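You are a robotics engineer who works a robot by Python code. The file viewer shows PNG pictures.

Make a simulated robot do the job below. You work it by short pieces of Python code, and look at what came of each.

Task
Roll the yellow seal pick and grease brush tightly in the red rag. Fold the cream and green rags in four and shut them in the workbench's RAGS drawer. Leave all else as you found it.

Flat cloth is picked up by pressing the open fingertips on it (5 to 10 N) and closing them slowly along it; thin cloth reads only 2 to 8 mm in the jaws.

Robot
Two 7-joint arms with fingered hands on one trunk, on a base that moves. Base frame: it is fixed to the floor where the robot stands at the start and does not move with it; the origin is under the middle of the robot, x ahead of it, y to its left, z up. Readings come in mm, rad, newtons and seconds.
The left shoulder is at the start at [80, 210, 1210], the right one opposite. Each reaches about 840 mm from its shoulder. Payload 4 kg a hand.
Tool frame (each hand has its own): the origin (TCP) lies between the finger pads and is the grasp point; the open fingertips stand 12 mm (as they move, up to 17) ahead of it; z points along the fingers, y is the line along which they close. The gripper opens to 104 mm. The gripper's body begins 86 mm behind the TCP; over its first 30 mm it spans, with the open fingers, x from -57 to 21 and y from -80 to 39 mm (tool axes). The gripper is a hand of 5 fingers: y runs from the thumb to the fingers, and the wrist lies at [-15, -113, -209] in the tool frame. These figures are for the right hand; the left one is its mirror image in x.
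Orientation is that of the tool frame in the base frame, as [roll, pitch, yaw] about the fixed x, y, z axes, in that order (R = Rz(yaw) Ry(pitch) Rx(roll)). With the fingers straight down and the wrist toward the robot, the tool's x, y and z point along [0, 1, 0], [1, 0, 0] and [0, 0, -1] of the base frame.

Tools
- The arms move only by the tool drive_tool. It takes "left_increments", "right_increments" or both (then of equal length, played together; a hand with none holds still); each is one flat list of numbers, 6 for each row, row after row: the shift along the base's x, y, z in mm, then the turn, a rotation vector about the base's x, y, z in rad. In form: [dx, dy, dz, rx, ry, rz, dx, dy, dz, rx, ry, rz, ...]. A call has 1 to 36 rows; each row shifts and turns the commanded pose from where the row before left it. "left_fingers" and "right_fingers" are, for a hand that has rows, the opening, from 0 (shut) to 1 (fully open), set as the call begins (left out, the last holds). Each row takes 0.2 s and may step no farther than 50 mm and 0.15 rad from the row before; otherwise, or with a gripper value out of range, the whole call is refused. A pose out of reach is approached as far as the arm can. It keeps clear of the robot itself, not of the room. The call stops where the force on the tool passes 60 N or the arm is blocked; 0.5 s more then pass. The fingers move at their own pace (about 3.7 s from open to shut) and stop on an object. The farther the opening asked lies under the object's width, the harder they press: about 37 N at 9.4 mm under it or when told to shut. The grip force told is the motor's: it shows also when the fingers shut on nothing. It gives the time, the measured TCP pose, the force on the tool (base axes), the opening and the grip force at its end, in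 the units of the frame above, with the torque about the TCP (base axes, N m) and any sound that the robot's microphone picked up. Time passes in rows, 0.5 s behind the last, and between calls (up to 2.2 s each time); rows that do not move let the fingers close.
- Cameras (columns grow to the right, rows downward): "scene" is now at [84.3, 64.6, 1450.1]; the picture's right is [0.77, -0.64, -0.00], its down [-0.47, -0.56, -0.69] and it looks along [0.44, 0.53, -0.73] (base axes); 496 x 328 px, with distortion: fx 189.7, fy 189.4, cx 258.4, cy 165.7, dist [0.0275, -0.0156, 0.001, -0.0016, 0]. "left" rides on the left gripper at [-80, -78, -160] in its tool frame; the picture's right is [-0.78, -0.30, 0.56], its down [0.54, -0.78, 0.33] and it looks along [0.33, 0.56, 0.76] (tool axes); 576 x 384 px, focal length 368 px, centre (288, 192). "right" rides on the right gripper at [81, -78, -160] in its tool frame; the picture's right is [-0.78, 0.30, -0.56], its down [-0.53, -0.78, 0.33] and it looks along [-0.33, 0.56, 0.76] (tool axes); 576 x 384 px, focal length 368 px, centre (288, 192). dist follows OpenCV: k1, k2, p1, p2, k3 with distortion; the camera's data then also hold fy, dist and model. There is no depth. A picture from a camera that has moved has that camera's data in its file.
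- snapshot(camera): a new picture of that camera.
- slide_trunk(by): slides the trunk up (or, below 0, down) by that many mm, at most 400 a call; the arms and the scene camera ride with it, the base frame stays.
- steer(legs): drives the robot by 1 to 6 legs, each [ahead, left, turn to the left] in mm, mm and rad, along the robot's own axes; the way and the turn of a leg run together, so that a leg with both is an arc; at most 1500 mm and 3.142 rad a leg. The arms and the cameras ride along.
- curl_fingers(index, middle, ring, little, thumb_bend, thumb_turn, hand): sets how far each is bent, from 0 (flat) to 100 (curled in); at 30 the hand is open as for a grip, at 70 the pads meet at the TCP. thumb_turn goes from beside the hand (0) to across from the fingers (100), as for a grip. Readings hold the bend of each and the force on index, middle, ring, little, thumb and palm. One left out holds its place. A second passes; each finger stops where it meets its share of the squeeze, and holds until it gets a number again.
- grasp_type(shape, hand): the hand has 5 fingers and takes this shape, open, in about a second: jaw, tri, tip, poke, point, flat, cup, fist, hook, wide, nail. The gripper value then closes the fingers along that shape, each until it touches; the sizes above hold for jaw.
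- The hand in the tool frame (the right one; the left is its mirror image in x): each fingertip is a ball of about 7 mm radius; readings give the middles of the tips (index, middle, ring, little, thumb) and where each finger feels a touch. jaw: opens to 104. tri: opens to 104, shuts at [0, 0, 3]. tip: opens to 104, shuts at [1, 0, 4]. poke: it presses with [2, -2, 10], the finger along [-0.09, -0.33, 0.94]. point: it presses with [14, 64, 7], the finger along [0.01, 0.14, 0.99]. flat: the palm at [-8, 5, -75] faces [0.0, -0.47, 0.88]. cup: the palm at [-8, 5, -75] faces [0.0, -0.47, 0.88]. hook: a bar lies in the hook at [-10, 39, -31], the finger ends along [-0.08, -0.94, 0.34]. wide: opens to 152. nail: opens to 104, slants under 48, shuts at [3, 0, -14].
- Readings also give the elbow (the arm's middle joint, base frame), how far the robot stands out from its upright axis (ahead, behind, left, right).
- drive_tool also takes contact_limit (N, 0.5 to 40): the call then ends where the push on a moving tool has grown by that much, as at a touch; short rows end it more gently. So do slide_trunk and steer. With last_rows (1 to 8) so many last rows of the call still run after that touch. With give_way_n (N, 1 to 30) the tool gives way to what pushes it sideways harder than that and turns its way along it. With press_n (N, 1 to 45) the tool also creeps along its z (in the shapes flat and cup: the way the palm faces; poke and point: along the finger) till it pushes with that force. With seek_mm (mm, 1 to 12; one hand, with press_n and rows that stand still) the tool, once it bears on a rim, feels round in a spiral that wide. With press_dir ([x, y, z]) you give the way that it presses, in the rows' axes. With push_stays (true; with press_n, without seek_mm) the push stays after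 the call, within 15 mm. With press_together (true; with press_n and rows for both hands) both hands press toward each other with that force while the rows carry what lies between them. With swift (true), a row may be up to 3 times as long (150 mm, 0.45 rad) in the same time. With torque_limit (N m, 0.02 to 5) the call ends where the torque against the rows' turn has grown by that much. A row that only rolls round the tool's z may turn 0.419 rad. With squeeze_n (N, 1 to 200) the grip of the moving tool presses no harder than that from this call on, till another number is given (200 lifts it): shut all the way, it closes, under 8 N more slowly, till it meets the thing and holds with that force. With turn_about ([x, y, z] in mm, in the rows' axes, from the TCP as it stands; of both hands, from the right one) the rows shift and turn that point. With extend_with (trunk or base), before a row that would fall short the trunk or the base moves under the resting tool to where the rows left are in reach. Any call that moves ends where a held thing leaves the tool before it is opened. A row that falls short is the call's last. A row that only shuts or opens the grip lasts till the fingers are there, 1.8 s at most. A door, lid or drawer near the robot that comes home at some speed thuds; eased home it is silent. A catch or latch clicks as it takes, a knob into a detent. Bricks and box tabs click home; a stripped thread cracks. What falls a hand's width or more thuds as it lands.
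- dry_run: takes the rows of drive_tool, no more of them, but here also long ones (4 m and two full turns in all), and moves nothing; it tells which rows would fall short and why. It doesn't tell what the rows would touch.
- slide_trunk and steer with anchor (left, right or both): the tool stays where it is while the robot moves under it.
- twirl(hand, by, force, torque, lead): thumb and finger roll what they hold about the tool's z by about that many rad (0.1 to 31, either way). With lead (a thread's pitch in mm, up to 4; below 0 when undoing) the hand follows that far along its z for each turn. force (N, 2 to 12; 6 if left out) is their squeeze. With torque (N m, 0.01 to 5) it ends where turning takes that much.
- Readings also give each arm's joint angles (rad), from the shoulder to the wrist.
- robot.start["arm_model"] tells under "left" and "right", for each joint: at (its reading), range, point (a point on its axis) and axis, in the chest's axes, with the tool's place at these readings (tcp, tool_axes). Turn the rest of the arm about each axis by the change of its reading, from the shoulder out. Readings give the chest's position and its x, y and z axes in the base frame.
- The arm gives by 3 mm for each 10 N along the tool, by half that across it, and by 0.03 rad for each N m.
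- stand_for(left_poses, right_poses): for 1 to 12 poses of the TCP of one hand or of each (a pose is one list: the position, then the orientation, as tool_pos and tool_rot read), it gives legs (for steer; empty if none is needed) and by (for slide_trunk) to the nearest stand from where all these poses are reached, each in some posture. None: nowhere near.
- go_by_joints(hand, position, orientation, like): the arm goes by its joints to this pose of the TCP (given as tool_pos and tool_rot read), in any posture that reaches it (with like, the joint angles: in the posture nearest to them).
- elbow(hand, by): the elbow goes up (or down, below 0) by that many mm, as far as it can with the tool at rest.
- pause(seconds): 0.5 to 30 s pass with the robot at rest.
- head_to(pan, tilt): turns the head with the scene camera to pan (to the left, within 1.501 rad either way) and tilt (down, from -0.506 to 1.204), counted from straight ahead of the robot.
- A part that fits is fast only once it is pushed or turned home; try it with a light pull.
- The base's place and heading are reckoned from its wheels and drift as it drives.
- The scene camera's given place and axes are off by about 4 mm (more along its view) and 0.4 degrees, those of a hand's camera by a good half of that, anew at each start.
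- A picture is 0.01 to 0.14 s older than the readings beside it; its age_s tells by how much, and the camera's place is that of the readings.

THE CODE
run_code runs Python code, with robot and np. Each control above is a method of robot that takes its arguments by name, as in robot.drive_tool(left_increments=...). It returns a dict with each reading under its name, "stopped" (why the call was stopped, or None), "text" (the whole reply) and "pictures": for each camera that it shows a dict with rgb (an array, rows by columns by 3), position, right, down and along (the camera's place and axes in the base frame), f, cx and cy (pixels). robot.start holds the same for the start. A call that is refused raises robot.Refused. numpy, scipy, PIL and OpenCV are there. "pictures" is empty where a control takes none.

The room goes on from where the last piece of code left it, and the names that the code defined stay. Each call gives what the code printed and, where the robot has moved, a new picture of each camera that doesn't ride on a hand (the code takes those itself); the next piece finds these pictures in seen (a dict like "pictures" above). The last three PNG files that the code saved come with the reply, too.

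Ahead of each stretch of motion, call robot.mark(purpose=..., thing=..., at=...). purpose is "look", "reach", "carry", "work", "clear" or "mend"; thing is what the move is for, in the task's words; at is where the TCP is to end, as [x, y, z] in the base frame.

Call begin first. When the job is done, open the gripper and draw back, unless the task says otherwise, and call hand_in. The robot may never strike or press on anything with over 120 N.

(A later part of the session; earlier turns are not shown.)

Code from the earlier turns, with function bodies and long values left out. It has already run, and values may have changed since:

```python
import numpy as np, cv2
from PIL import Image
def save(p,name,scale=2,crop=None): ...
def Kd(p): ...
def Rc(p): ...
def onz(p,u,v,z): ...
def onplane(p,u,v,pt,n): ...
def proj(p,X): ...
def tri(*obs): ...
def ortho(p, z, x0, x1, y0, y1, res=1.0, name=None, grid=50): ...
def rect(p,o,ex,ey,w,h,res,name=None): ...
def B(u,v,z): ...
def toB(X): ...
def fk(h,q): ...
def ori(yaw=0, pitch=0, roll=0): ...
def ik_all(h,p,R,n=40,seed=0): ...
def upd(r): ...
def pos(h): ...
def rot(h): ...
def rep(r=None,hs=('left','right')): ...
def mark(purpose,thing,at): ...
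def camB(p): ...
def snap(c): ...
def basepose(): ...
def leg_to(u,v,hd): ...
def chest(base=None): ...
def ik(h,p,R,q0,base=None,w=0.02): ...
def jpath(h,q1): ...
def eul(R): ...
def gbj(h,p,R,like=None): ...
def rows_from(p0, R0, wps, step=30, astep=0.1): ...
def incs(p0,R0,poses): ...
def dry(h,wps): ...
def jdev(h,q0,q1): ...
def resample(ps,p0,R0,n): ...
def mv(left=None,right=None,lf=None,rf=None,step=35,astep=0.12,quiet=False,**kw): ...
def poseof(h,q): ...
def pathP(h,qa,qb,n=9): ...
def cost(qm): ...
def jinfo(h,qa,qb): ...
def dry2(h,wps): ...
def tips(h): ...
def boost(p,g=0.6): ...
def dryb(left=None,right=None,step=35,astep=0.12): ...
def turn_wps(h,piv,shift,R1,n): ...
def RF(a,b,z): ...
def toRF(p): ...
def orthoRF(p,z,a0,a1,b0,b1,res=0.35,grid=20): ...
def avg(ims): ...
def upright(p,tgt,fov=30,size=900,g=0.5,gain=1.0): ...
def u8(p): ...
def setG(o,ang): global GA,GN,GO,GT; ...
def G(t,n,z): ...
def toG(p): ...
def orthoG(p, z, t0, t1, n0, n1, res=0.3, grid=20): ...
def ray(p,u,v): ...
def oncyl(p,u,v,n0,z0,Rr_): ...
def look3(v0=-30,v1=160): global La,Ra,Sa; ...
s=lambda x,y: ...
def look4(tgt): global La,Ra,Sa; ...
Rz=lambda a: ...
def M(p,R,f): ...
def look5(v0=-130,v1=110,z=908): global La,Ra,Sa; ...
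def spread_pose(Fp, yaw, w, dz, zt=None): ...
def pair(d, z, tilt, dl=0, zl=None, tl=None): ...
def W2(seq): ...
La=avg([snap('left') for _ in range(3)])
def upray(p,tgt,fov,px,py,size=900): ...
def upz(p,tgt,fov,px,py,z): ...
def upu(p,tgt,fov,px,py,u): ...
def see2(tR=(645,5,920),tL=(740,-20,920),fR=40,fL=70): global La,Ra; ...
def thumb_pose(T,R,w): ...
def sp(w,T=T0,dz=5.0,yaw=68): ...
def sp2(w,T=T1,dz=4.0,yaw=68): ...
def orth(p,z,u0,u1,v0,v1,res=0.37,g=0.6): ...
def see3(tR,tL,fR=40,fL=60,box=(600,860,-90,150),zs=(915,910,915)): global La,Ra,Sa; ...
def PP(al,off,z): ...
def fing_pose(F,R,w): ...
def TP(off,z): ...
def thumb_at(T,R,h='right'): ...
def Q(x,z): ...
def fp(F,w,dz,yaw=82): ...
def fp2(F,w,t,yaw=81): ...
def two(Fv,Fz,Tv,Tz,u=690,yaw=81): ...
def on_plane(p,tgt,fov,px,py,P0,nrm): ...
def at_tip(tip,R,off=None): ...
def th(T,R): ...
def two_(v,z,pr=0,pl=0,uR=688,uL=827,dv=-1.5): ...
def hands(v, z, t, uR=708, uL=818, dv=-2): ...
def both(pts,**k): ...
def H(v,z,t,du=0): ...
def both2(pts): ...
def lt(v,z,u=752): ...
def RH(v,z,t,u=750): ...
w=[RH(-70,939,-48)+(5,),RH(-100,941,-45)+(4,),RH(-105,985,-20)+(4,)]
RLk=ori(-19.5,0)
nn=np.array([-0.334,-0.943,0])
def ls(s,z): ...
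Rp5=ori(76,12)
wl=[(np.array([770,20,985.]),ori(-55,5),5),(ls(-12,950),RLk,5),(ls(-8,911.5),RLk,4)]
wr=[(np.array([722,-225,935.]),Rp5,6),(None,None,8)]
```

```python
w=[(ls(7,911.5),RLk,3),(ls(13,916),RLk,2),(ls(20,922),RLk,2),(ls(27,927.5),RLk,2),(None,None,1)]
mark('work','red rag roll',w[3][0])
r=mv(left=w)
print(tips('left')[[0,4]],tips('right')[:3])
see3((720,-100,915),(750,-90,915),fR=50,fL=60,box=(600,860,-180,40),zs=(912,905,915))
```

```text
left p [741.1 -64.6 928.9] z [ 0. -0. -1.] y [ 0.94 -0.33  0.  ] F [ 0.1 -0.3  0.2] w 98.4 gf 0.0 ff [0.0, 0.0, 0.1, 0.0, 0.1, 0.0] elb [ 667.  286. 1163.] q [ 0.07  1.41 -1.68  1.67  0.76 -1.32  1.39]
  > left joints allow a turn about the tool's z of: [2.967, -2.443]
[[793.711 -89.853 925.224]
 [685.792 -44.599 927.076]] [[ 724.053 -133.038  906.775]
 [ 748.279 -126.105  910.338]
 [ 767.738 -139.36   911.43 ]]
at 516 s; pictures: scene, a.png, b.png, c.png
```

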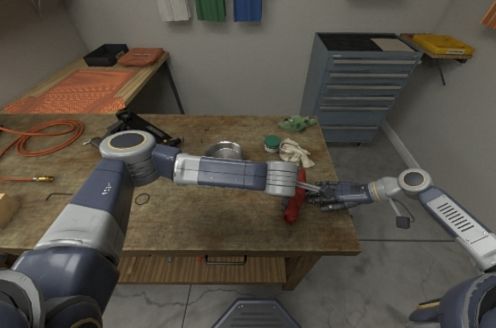

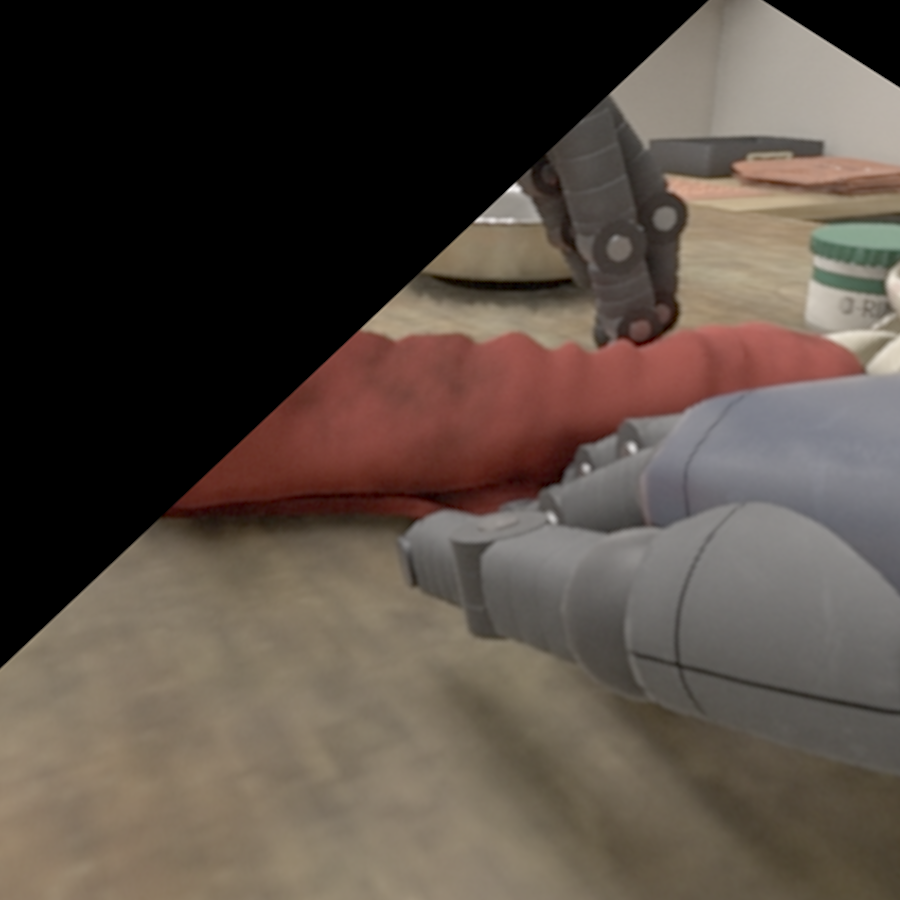

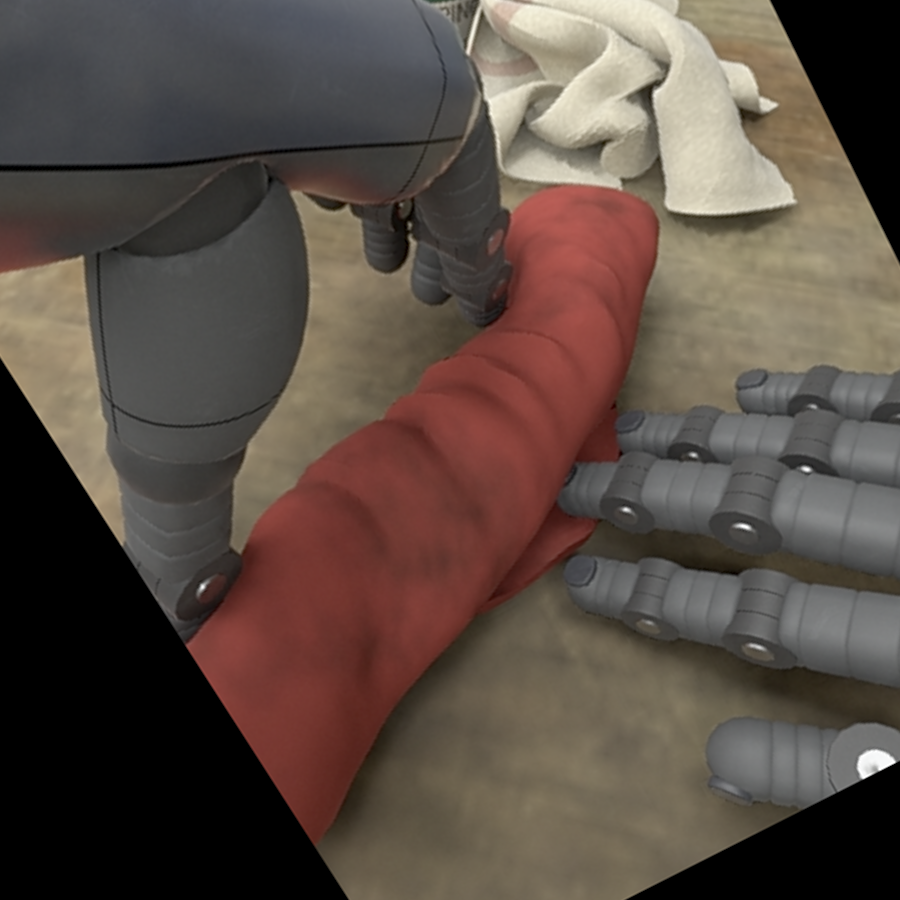

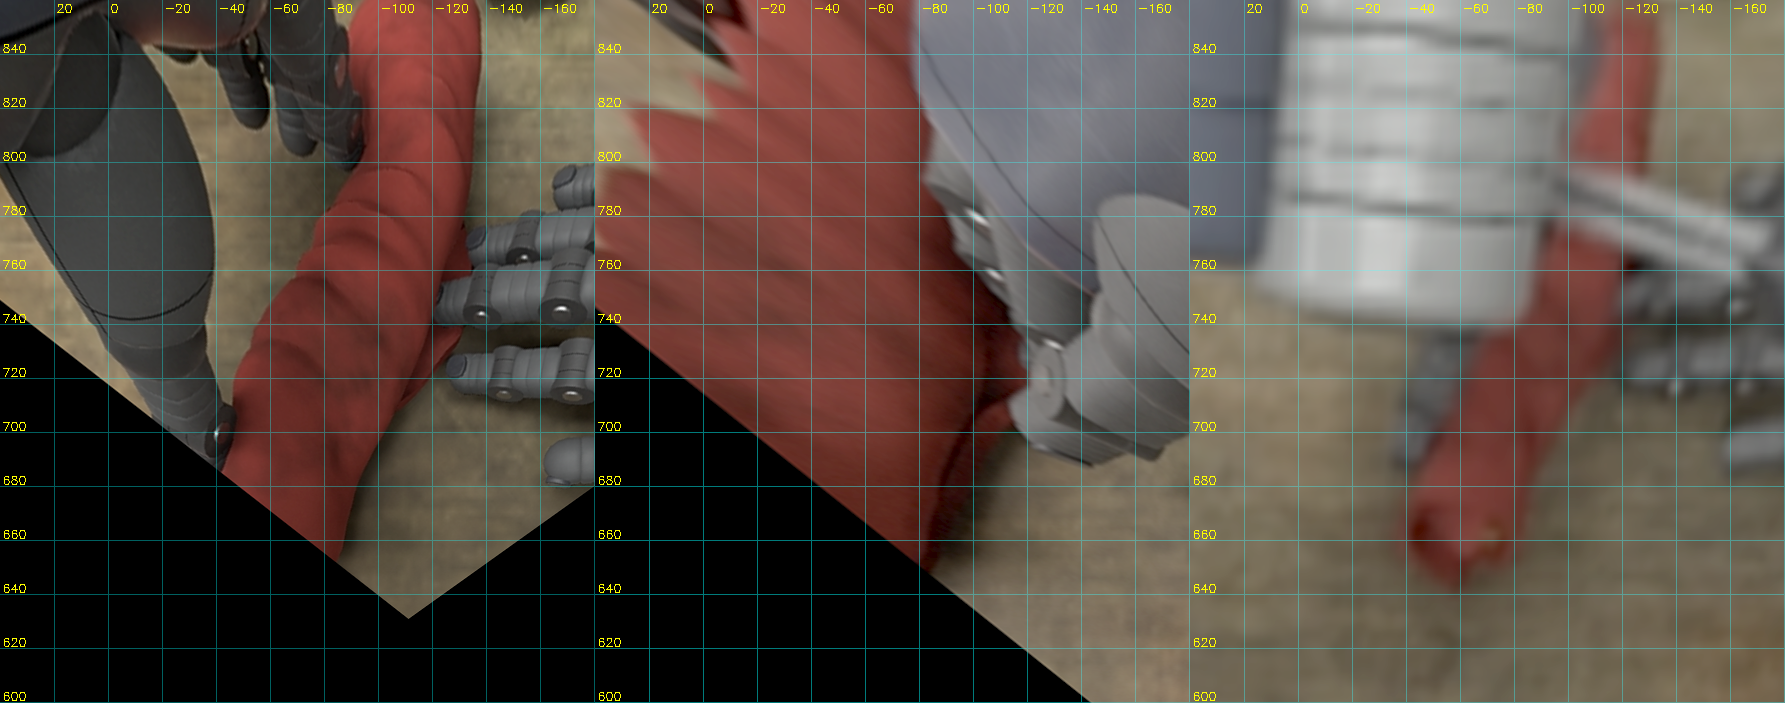

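```python
w=[(at_tip([748,-128,914],Rp5),Rp5,2),(at_tip([745,-139,913],Rp5),Rp5,2),(at_tip([745,-139,908.5],Rp5),Rp5,2),(None,None,7)]
wl=[(None,None,5),(ls(35,930),RLk,2),(ls(43,932.5),RLk,2),(ls(52,934),RLk,2),(None,None,2)]
mark('work','red rag roll',wl[3][0])
r=mv(left=wl,right=w)
print(tips('left')[[0,4]],tips('right')[:3])
see3((720,-110,915),(745,-100,915),fR=50,fL=60,box=(600,860,-190,30),zs=(912,905,915))
```

```text
left p [732.6 -88.8 935.7] z [-0.  0. -1.] y [ 0.94 -0.34 -0.  ] F [1.  1.3 0.5] w 98.4 gf 0.0 ff [0.1, 0.0, 0.0, 0.0, 0.0, 0.1] elb [ 670.  262. 1163.] q [-0.01  1.41 -1.65  1.62  0.77 -1.35  1.4 ]
right p [ 710.2 -232.7  867.8] z [ 0.05  0.2  -0.98] y [0.24 0.95 0.21] F [-1.1  0.5  3.1] w 0.0 gf 0.1 ff [0.0, 0.0, 0.0, 0.0, 0.1, 0.1] elb [ 392. -446. 1079.] q [ 1.43  1.11 -1.69  1.52  1.96 -1.2  -1.41]
  > left joints allow a turn about the tool's z of: [2.967, -2.269]
  > right joints allow a turn about the tool's z of: [0.873, -2.094]
[[ 784.95  -114.564  931.976]
 [ 677.491  -68.234  933.924]] [[ 720.776 -145.001  908.137]
 [ 745.222 -139.235  910.038]
 [ 764.681 -152.489  911.13 ]]
at 518 s; pictures: scene, a.png, b.png, c.png
```

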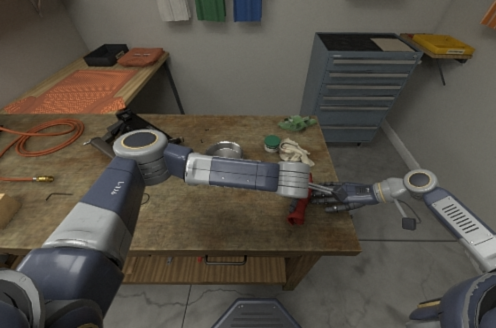

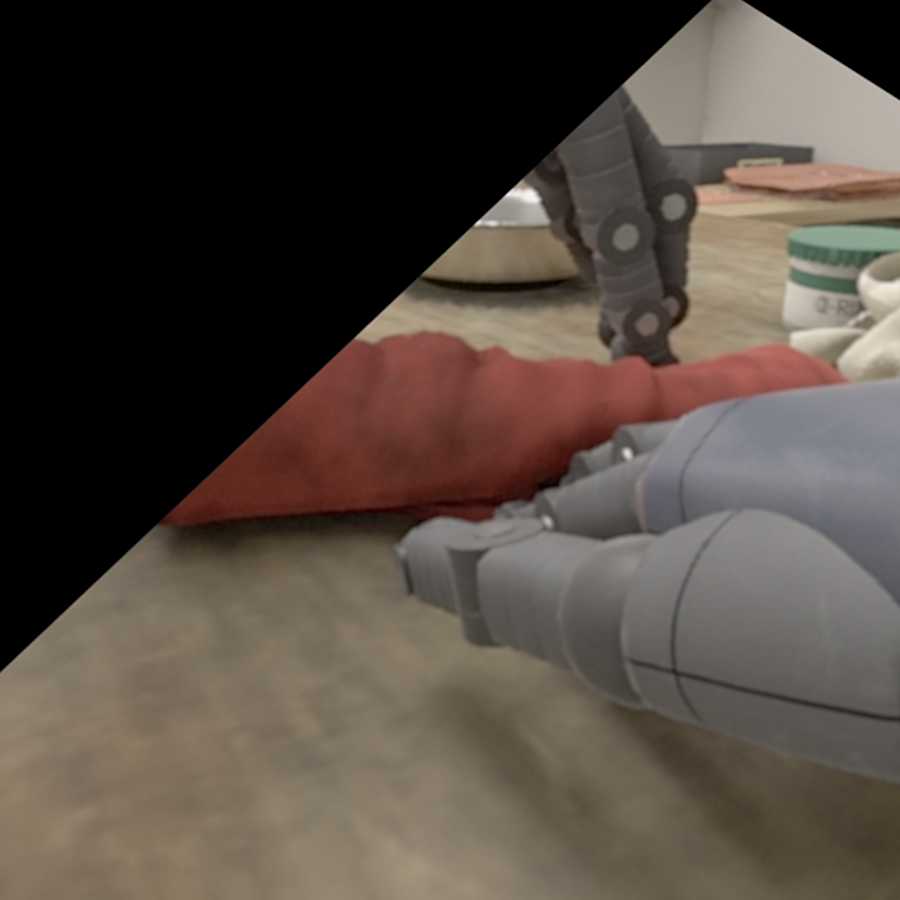

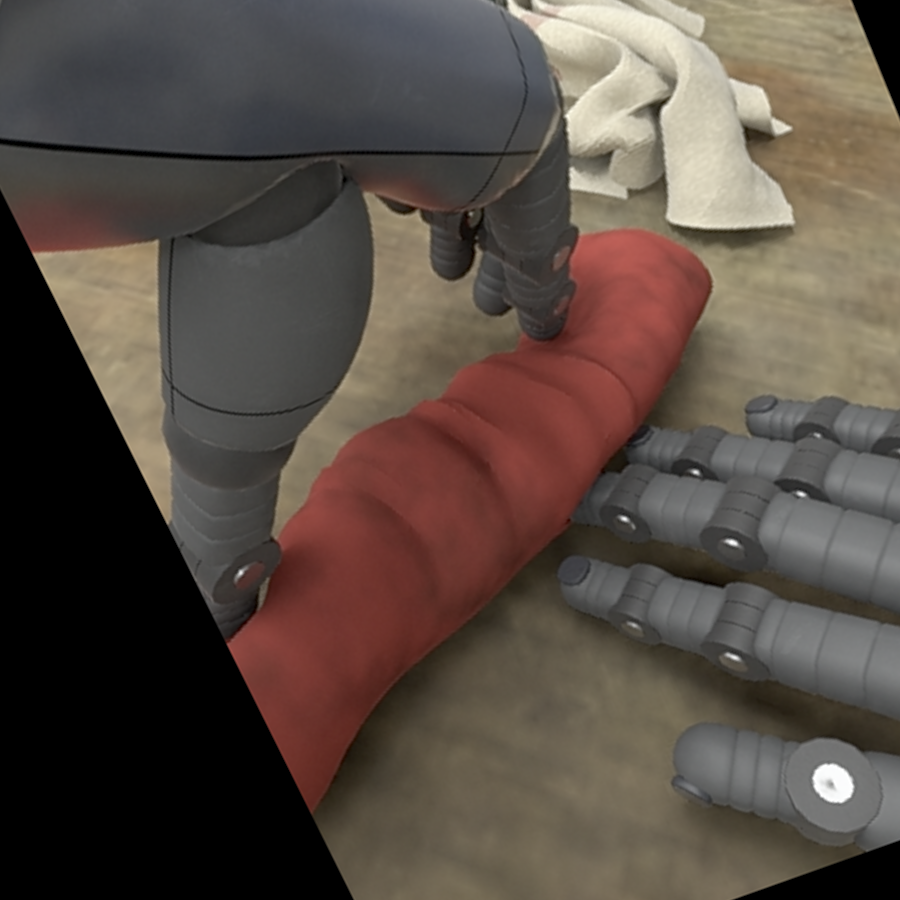

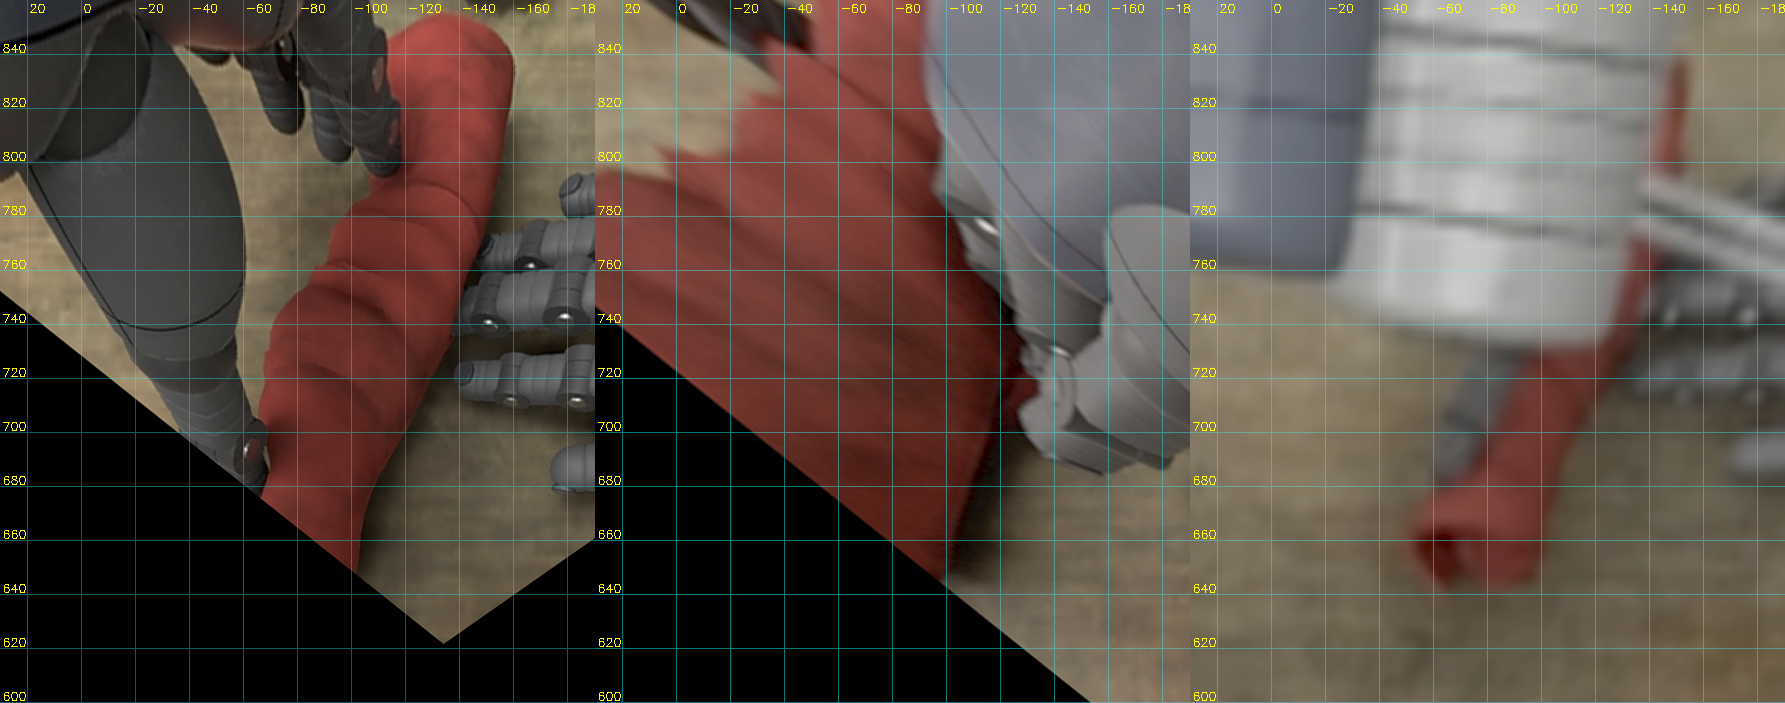

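```python
wl=[(ls(52,950),RLk,2),(ls(5,1000),RLk,4)]
wr=[(at_tip([741,-152,913],Rp5),Rp5,2),(at_tip([735,-175,945],Rp5),Rp5,4)]
mark('clear','red rag roll',wl[-1][0])
r=mv(left=wl,right=wr)
see3((725,-110,915),(745,-100,915),fR=60,fL=55,box=(600,880,-200,0),zs=(915,905,915))
```

```text
left p [ 748.7  -43.8 1001.9] z [-0.  0. -1.] y [ 0.94 -0.33 -0.  ] F [-1.6  0.6  0.9] w 98.4 gf 0.0 ff [0.1, 0.1, 0.0, 0.0, 0.0, 0.0] elb [ 667.  308. 1198.] q [ 0.15  1.53 -1.53  1.73  0.92 -1.41  1.28]
right p [ 700.4 -269.7  903.5] z [ 0.06  0.2  -0.98] y [0.23 0.95 0.2 ] F [1.2 0.2 0. ] w 0.0 gf 0.0 ff [0.0, 0.1, 0.0, 0.0, 0.0, 0.0] elb [ 377. -455. 1100.] q [ 1.49  1.19 -1.62  1.52  2.03 -1.3  -1.44]
  > left joints allow a turn about the tool's z of: [2.793, -2.443]
  > right joints allow a turn about the tool's z of: [1.047, -2.094]
at 520 s; pictures: scene, a.png, b.png, c.png
```

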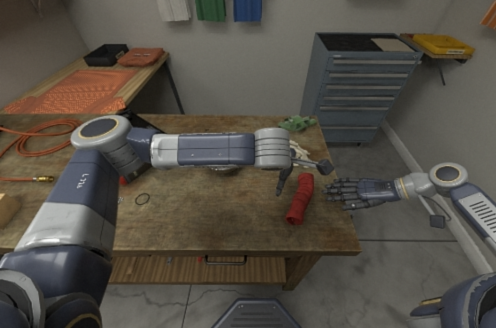

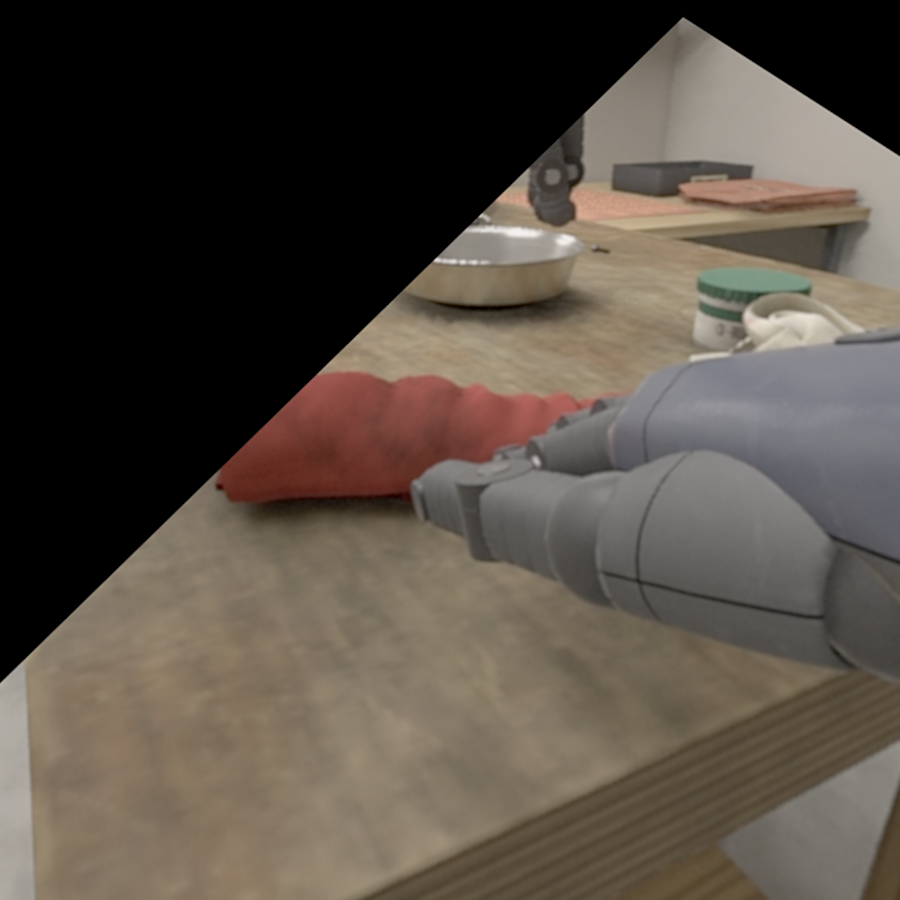

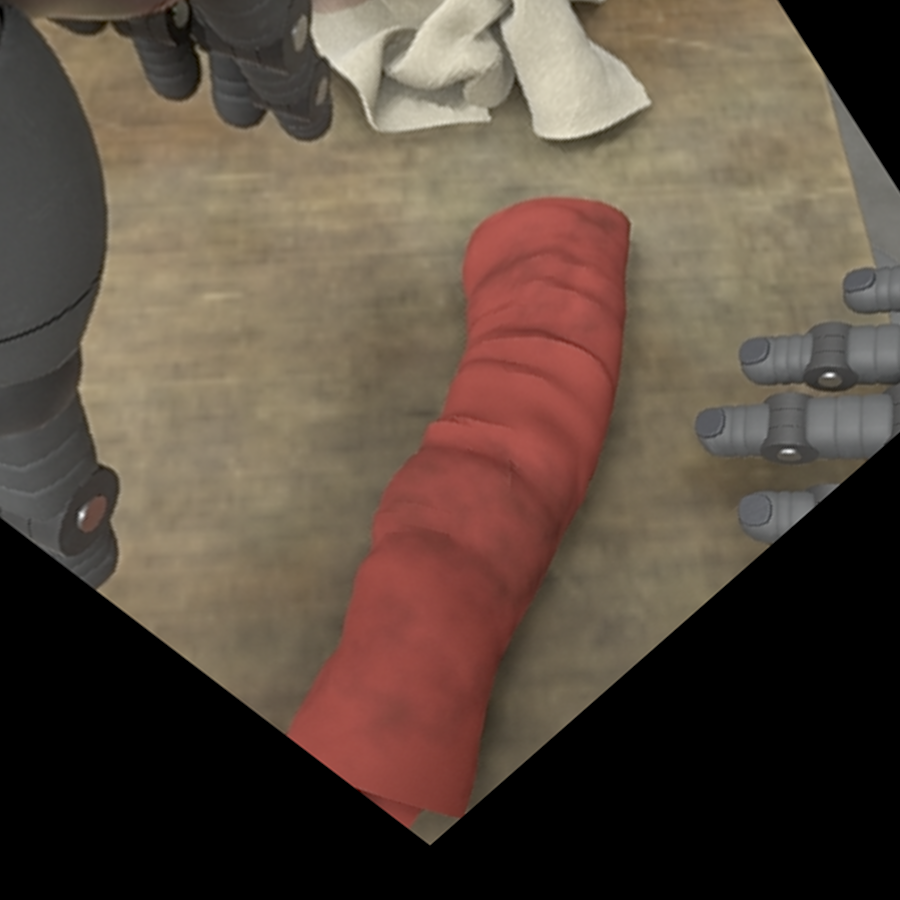

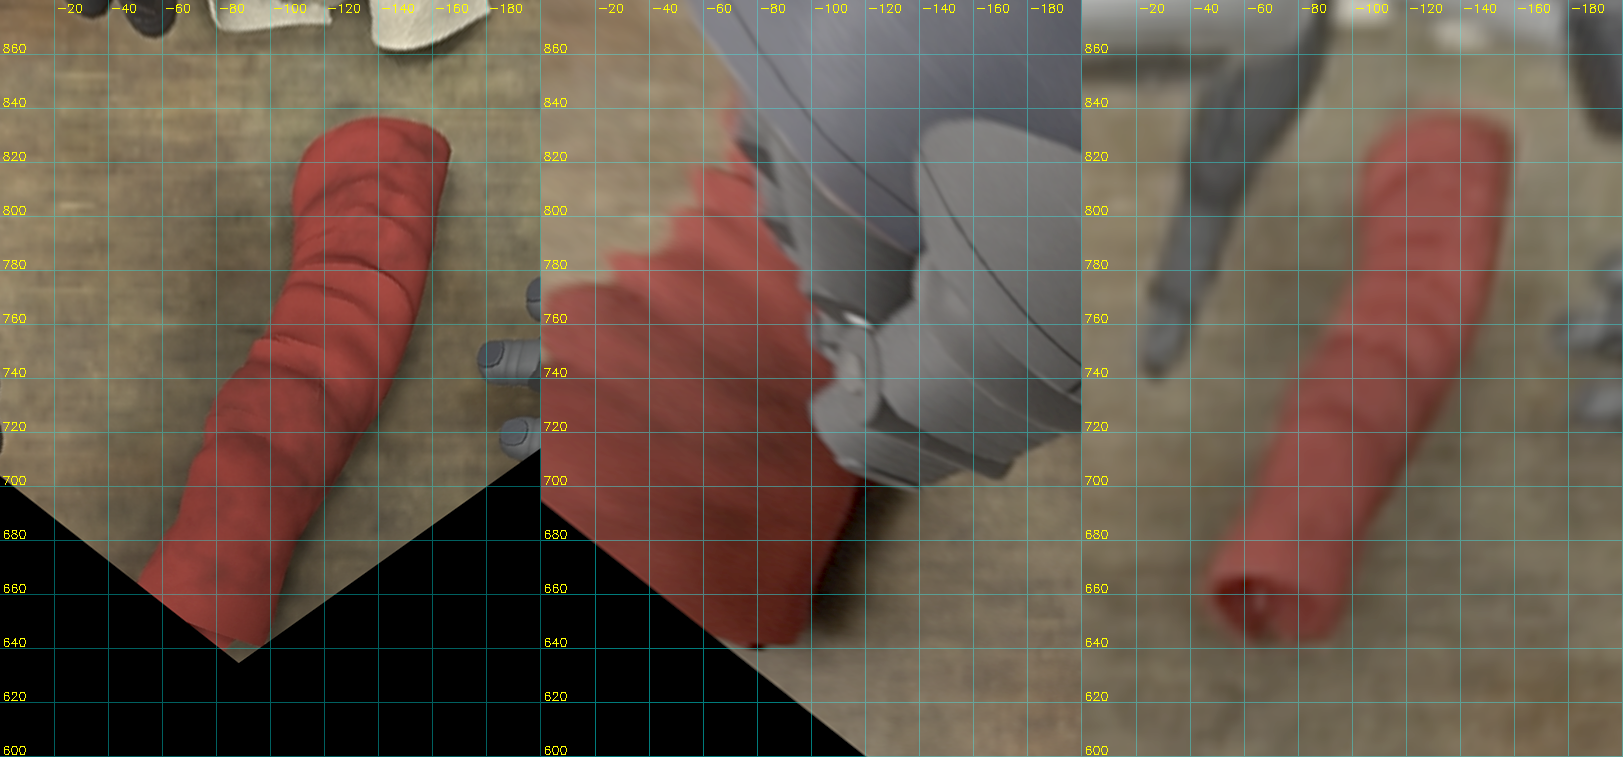

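```python
def RHy(p,t,yaw): return np.array(p,float),ori(yaw,-t)
wl=[(np.array([740,120,1040.]),ori(-10,0),6),(None,None,2)]
wr=[(np.array([685,-230,950.]),ori(74,5),3),RHy((664,-105,985),10,70)+(5,)]
dryb(left=wl,right=wr+[RHy((666,-83,923.5),15,70)+(3,)])
mark('reach','red rag roll',(666,-83,923.5))
r=mv(left=wl,right=wr,quiet=True)
upd(robot.grasp_type(shape='jaw',hand='right'))
r=mv(right=[RHy((665,-84,950),15,70)+(5,),RHy((665,-83,925),15,70)+(3,)],rf=0.64)
print(tips('right'))
mark('work','red rag roll',(666,-82,920))
r=mv(right=[RHy((665.5,-82,920),15,70)+(8,),(None,None,1)],rf=0.24,squeeze_n=4)
print(tips('right'))
see3((690,-90,915),(745,-100,915),fR=60,fL=45,box=(600,880,-200,0),zs=(915,912,915))
```

```text
11 ['every row is in reach']
right p [664.9 -83.1 925.2] z [-0.09 -0.25 -0.97] y [ 0.33  0.91 -0.26] F [ 0.6 -0.   2.7] w 67.6 gf 0.1 ff [0.0, 0.1, 0.0, 0.0, 0.0, 0.0] elb [ 555. -416. 1219.] q [ 0.86  1.58 -1.8   2.    1.51 -0.98 -0.09]
  > right joints allow a turn about the tool's z of: [2.618, -2.793]
[[ 671.404  -45.183  911.133]
 [ 688.755  -51.018  910.356]
 [ 703.775  -54.73   914.423]
 [ 718.083  -57.687  926.751]
 [ 651.012 -121.288  932.652]]
right p [665.1 -82.5 920.7] z [-0.09 -0.25 -0.97] y [ 0.33  0.91 -0.26] F [1.7 1.  5.2] w 22.4 gf 0.5 ff [0.0, 0.0, 0.1, 0.0, 0.1, 0.0] elb [ 555. -415. 1216.] q [ 0.86  1.57 -1.81  2.    1.49 -0.97 -0.08]
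  > right joints allow a turn about the tool's z of: [2.618, -2.967]
[[ 664.004  -67.486  914.07 ]
 [ 679.969  -73.335  913.419]
 [ 694.081  -82.219  917.125]
 [ 710.997  -83.551  928.807]
 [ 657.857 -102.134  923.758]]
at 528 s; pictures: scene, a.png, b.png, c.png
```

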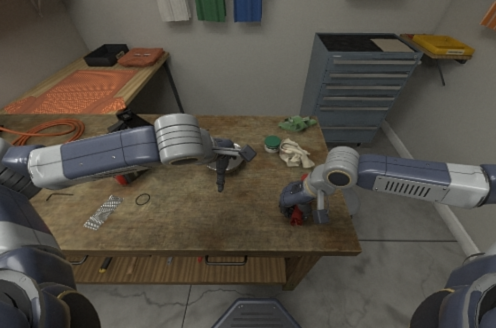

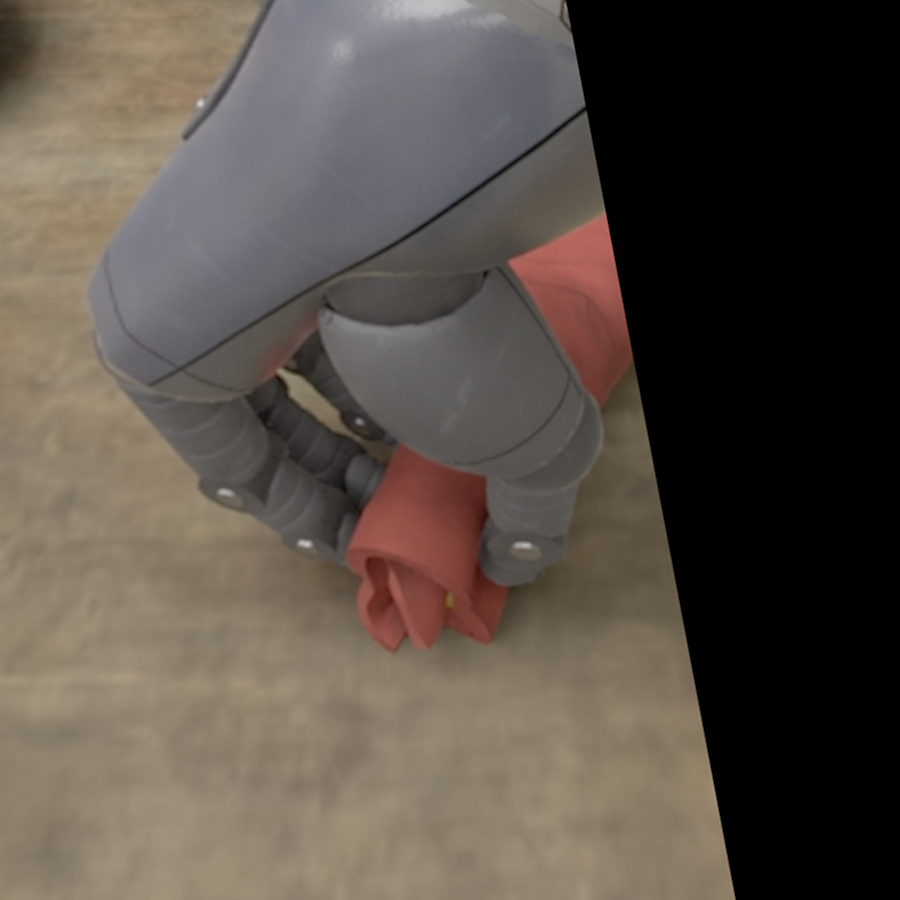

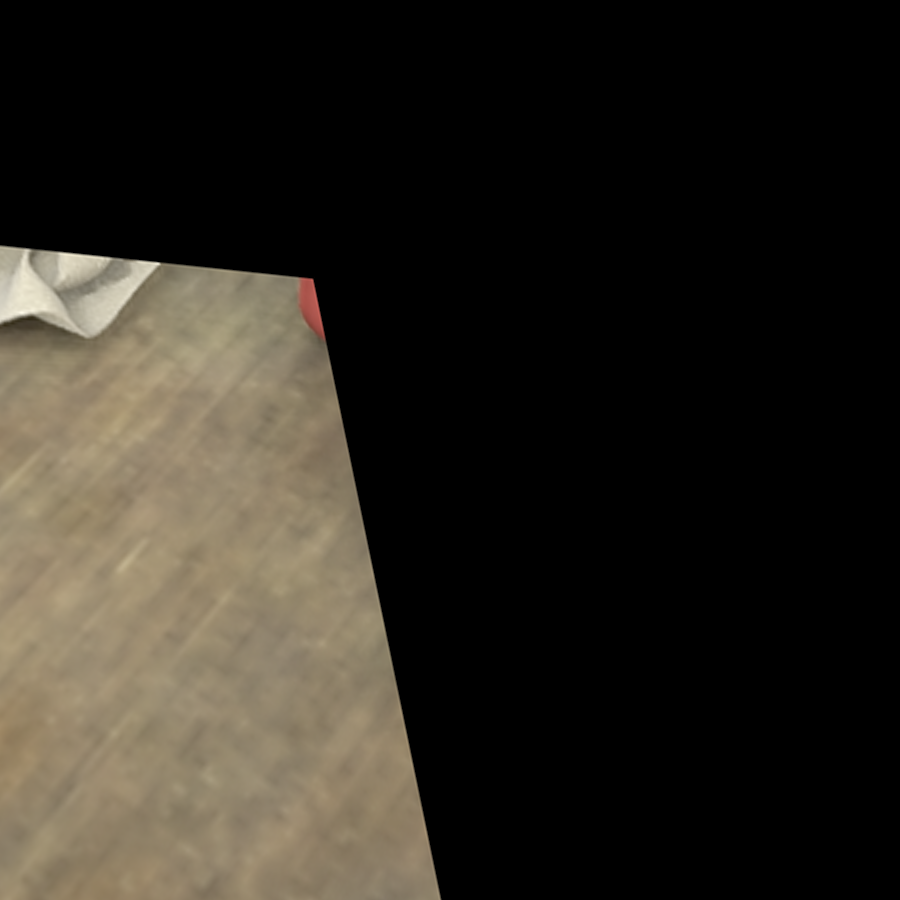

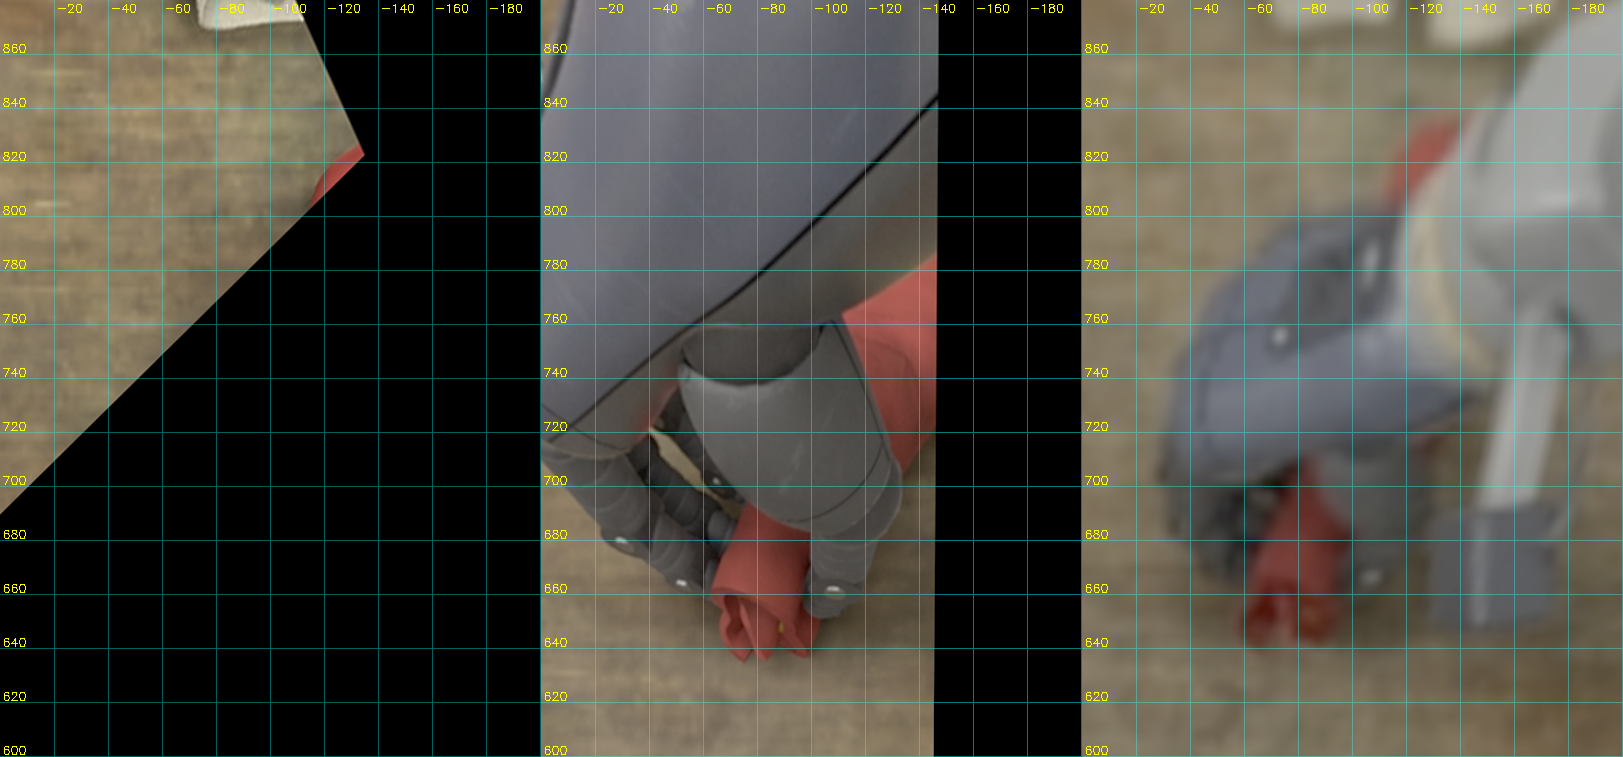

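```python
mark('reach','red rag roll',(785,-138,925))
r=mv(right=[RHy((665,-83,926),15,70)+(7,),RHy((670,-85,962),15,70)+(2,),RHy((778,-135,965),15,77)+(4,)],rf=0.64)
see3((720,-110,915),(745,-100,915),fR=70,fL=45,box=(600,880,-220,-20),zs=(915,915,915))
```

```text
right p [ 778.3 -135.4  965.3] z [-0.07 -0.25 -0.97] y [ 0.22  0.94 -0.26] F [2.  0.8 2.1] w 66.8 gf 0.1 ff [0.0, 0.0, 0.1, 0.1, 0.0, 0.0] elb [ 566. -407. 1217.] q [ 0.81  1.6  -1.63  1.53  1.84 -1.2  -0.67]
  > right joints allow a turn about the tool's z of: [0.698, -2.269]
at 532 s; pictures: scene, a.png, b.png, c.png
```

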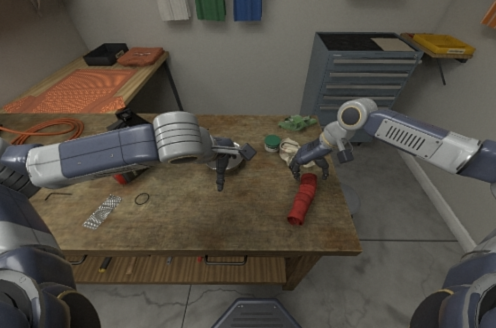

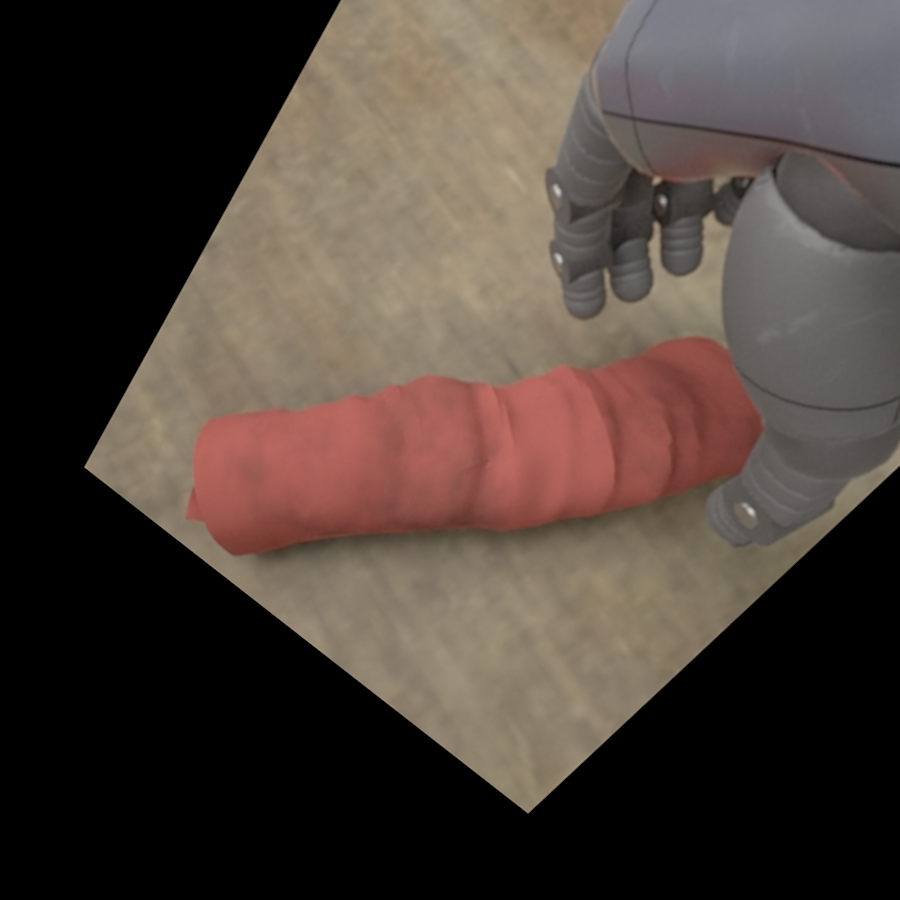

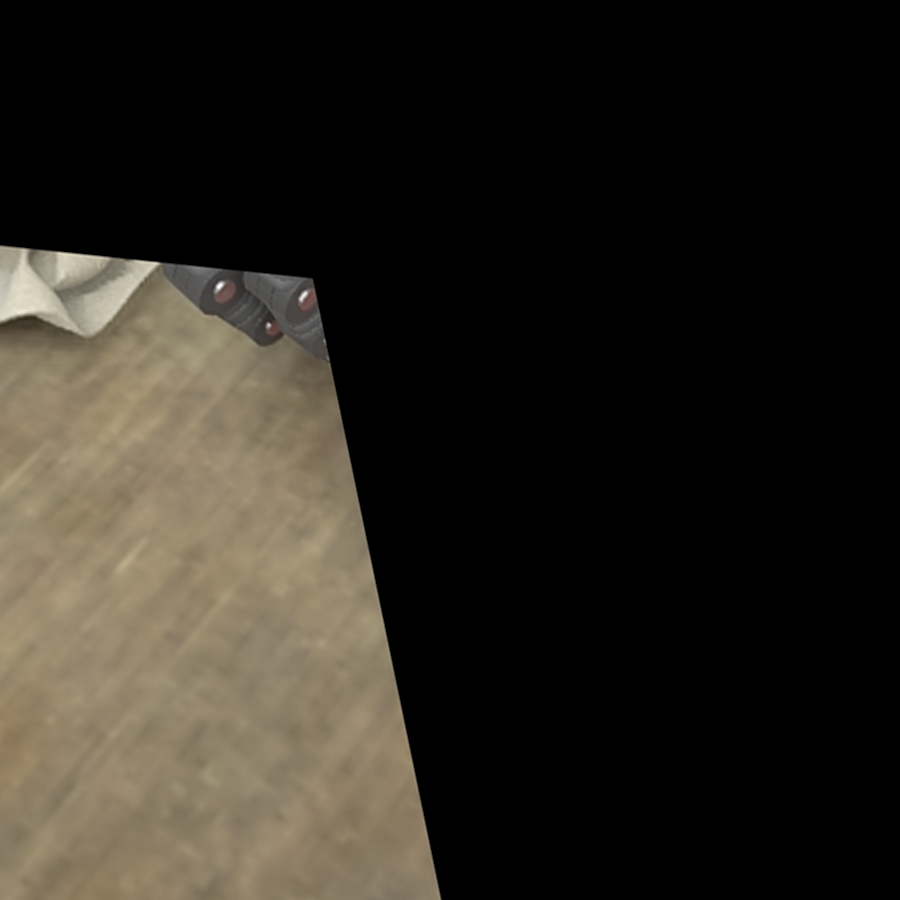

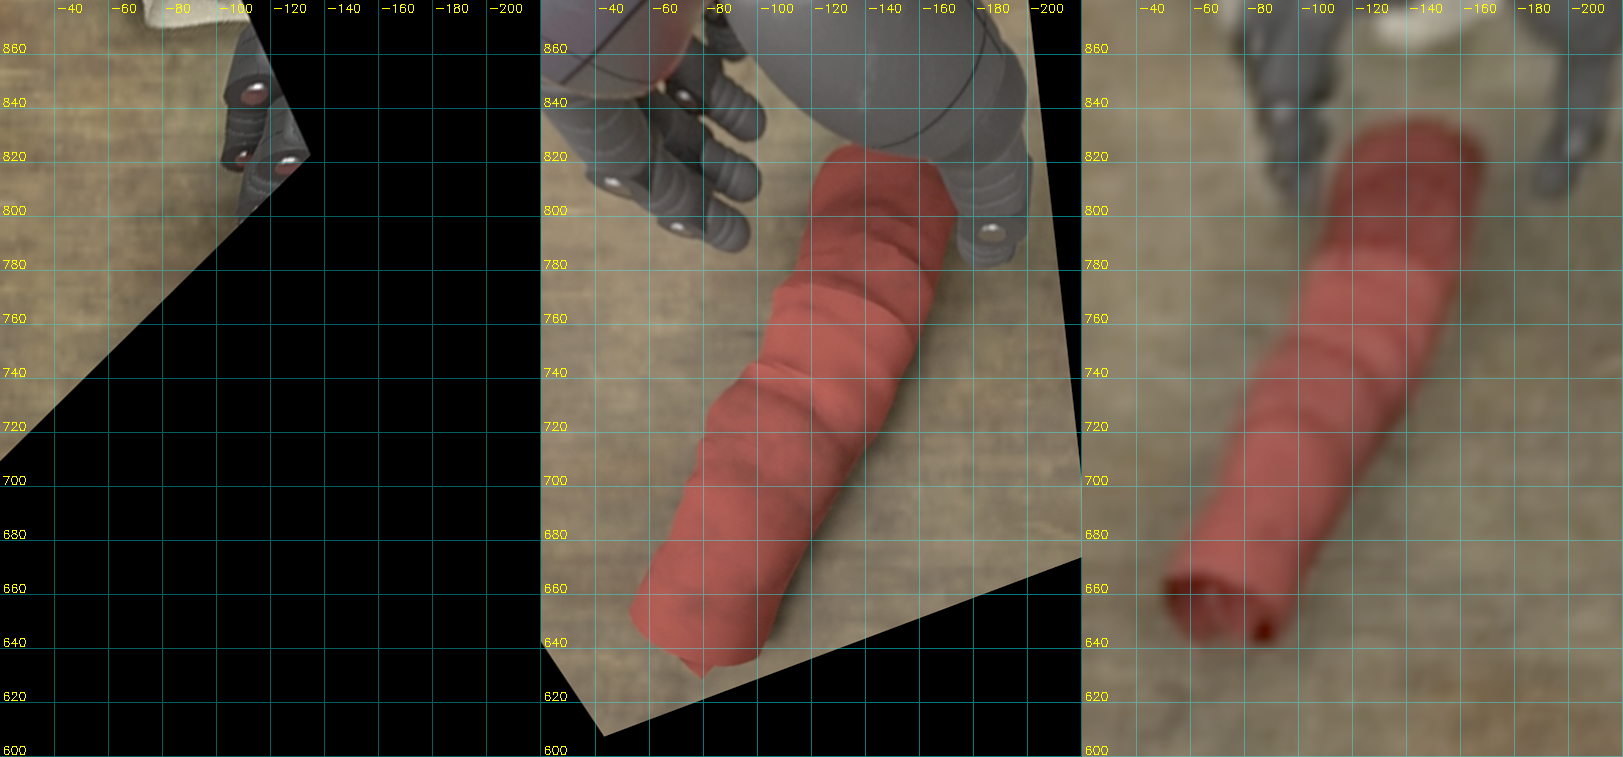

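```python
Sa=avg([snap('scene') for _ in range(12)])
Image.fromarray(upright(La,(950,-110,915),45,1000,0.9,1.0)).save('a.png')
Image.fromarray(upright(Sa,(1030,-120,915),26,1000,0.9,1.0)).save('b.png')
for k in ['L0b','R0b','L1','Lr','L3','L4','R4','R5','L5','L6','R6','L7','R7','L8','R8','L9','R9','L10','R10','R11','L11','R12','L12','Rb','Rlab']:
    p_=globals()[k]; uv=proj(p_,np.array([[950,-110,915.],[1140,-150,915.]])); print(k,np.round(p_['position']),np.round(uv).tolist())
```

```text
L0b [ 305.  159. 1266.] [[281.0, -48.0], [242.0, -73.0]]
R0b [ 422.  -68. 1226.] [[167.0, -109.0], [207.0, -169.0]]
L1 [ 437.  304. 1266.] [[606.0, -252.0], [530.0, -293.0]]
Lr [ 585.  212. 1136.] [[211.0, 161.0], [145.0, 178.0]]
L3 [ 586.  358. 1170.] [[38.0, 323.0], [-34.0, 410.0]]
L4 [ 611.  218. 1124.] [[112.0, 149.0], [37.0, 189.0]]
R4 [1018.    2. 1065.] [[297.0, 581.0], [366.0, 172.0]]
R5 [ 584.  -80. 1147.] [[468.0, 702.0], [-10000.0, -10000.0]]
L5 [ 716.  125. 1146.] [[195.0, 161.0], [94.0, 198.0]]
L6 [ 648.  214. 1093.] [[171.0, 17.0], [89.0, 50.0]]
R6 [ 563.    1. 1093.] [[-10000.0, -10000.0], [-10000.0, -10000.0]]
L7 [ 640.  227. 1110.] [[185.0, 20.0], [105.0, 50.0]]
R7 [ 552.   18. 1109.] [[-10000.0, -10000.0], [-10000.0, -10000.0]]
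L8 [ 674.  122. 1106.] [[184.0, 81.0], [94.0, 100.0]]
R8 [ 609.  -83. 1105.] [[-10000.0, -10000.0], [-10000.0, -10000.0]]
L9 [ 680.  106. 1081.] [[138.0, 54.0], [42.0, 78.0]]
R9 [ 620. -102. 1067.] [[-10000.0, -10000.0], [-10000.0, -10000.0]]
L10 [ 711.   38. 1128.] [[59.0, 8.0], [-95.0, 25.0]]
R10 [ 645. -152. 1051.] [[-10000.0, -10000.0], [-10000.0, -10000.0]]
R11 [ 556. -176. 1201.] [[441.0, 461.0], [549.0, 552.0]]
L11 [ 706.  -16. 1214.] [[224.0, 326.0], [104.0, 359.0]]
R12 [ 557. -147. 1041.] [[702.0, 722.0], [-10000.0, -10000.0]]
L12 [ 707.  -35. 1099.] [[10.0, 232.0], [-138.0, 308.0]]
Rb [ 537.    2. 1073.] [[630.0, 593.0], [725.0, 607.0]]
Rlab [ 441.   21. 1007.] [[222.0, 431.0], [242.0, 439.0]]
at 532 s; pictures: a.png, b.png
```

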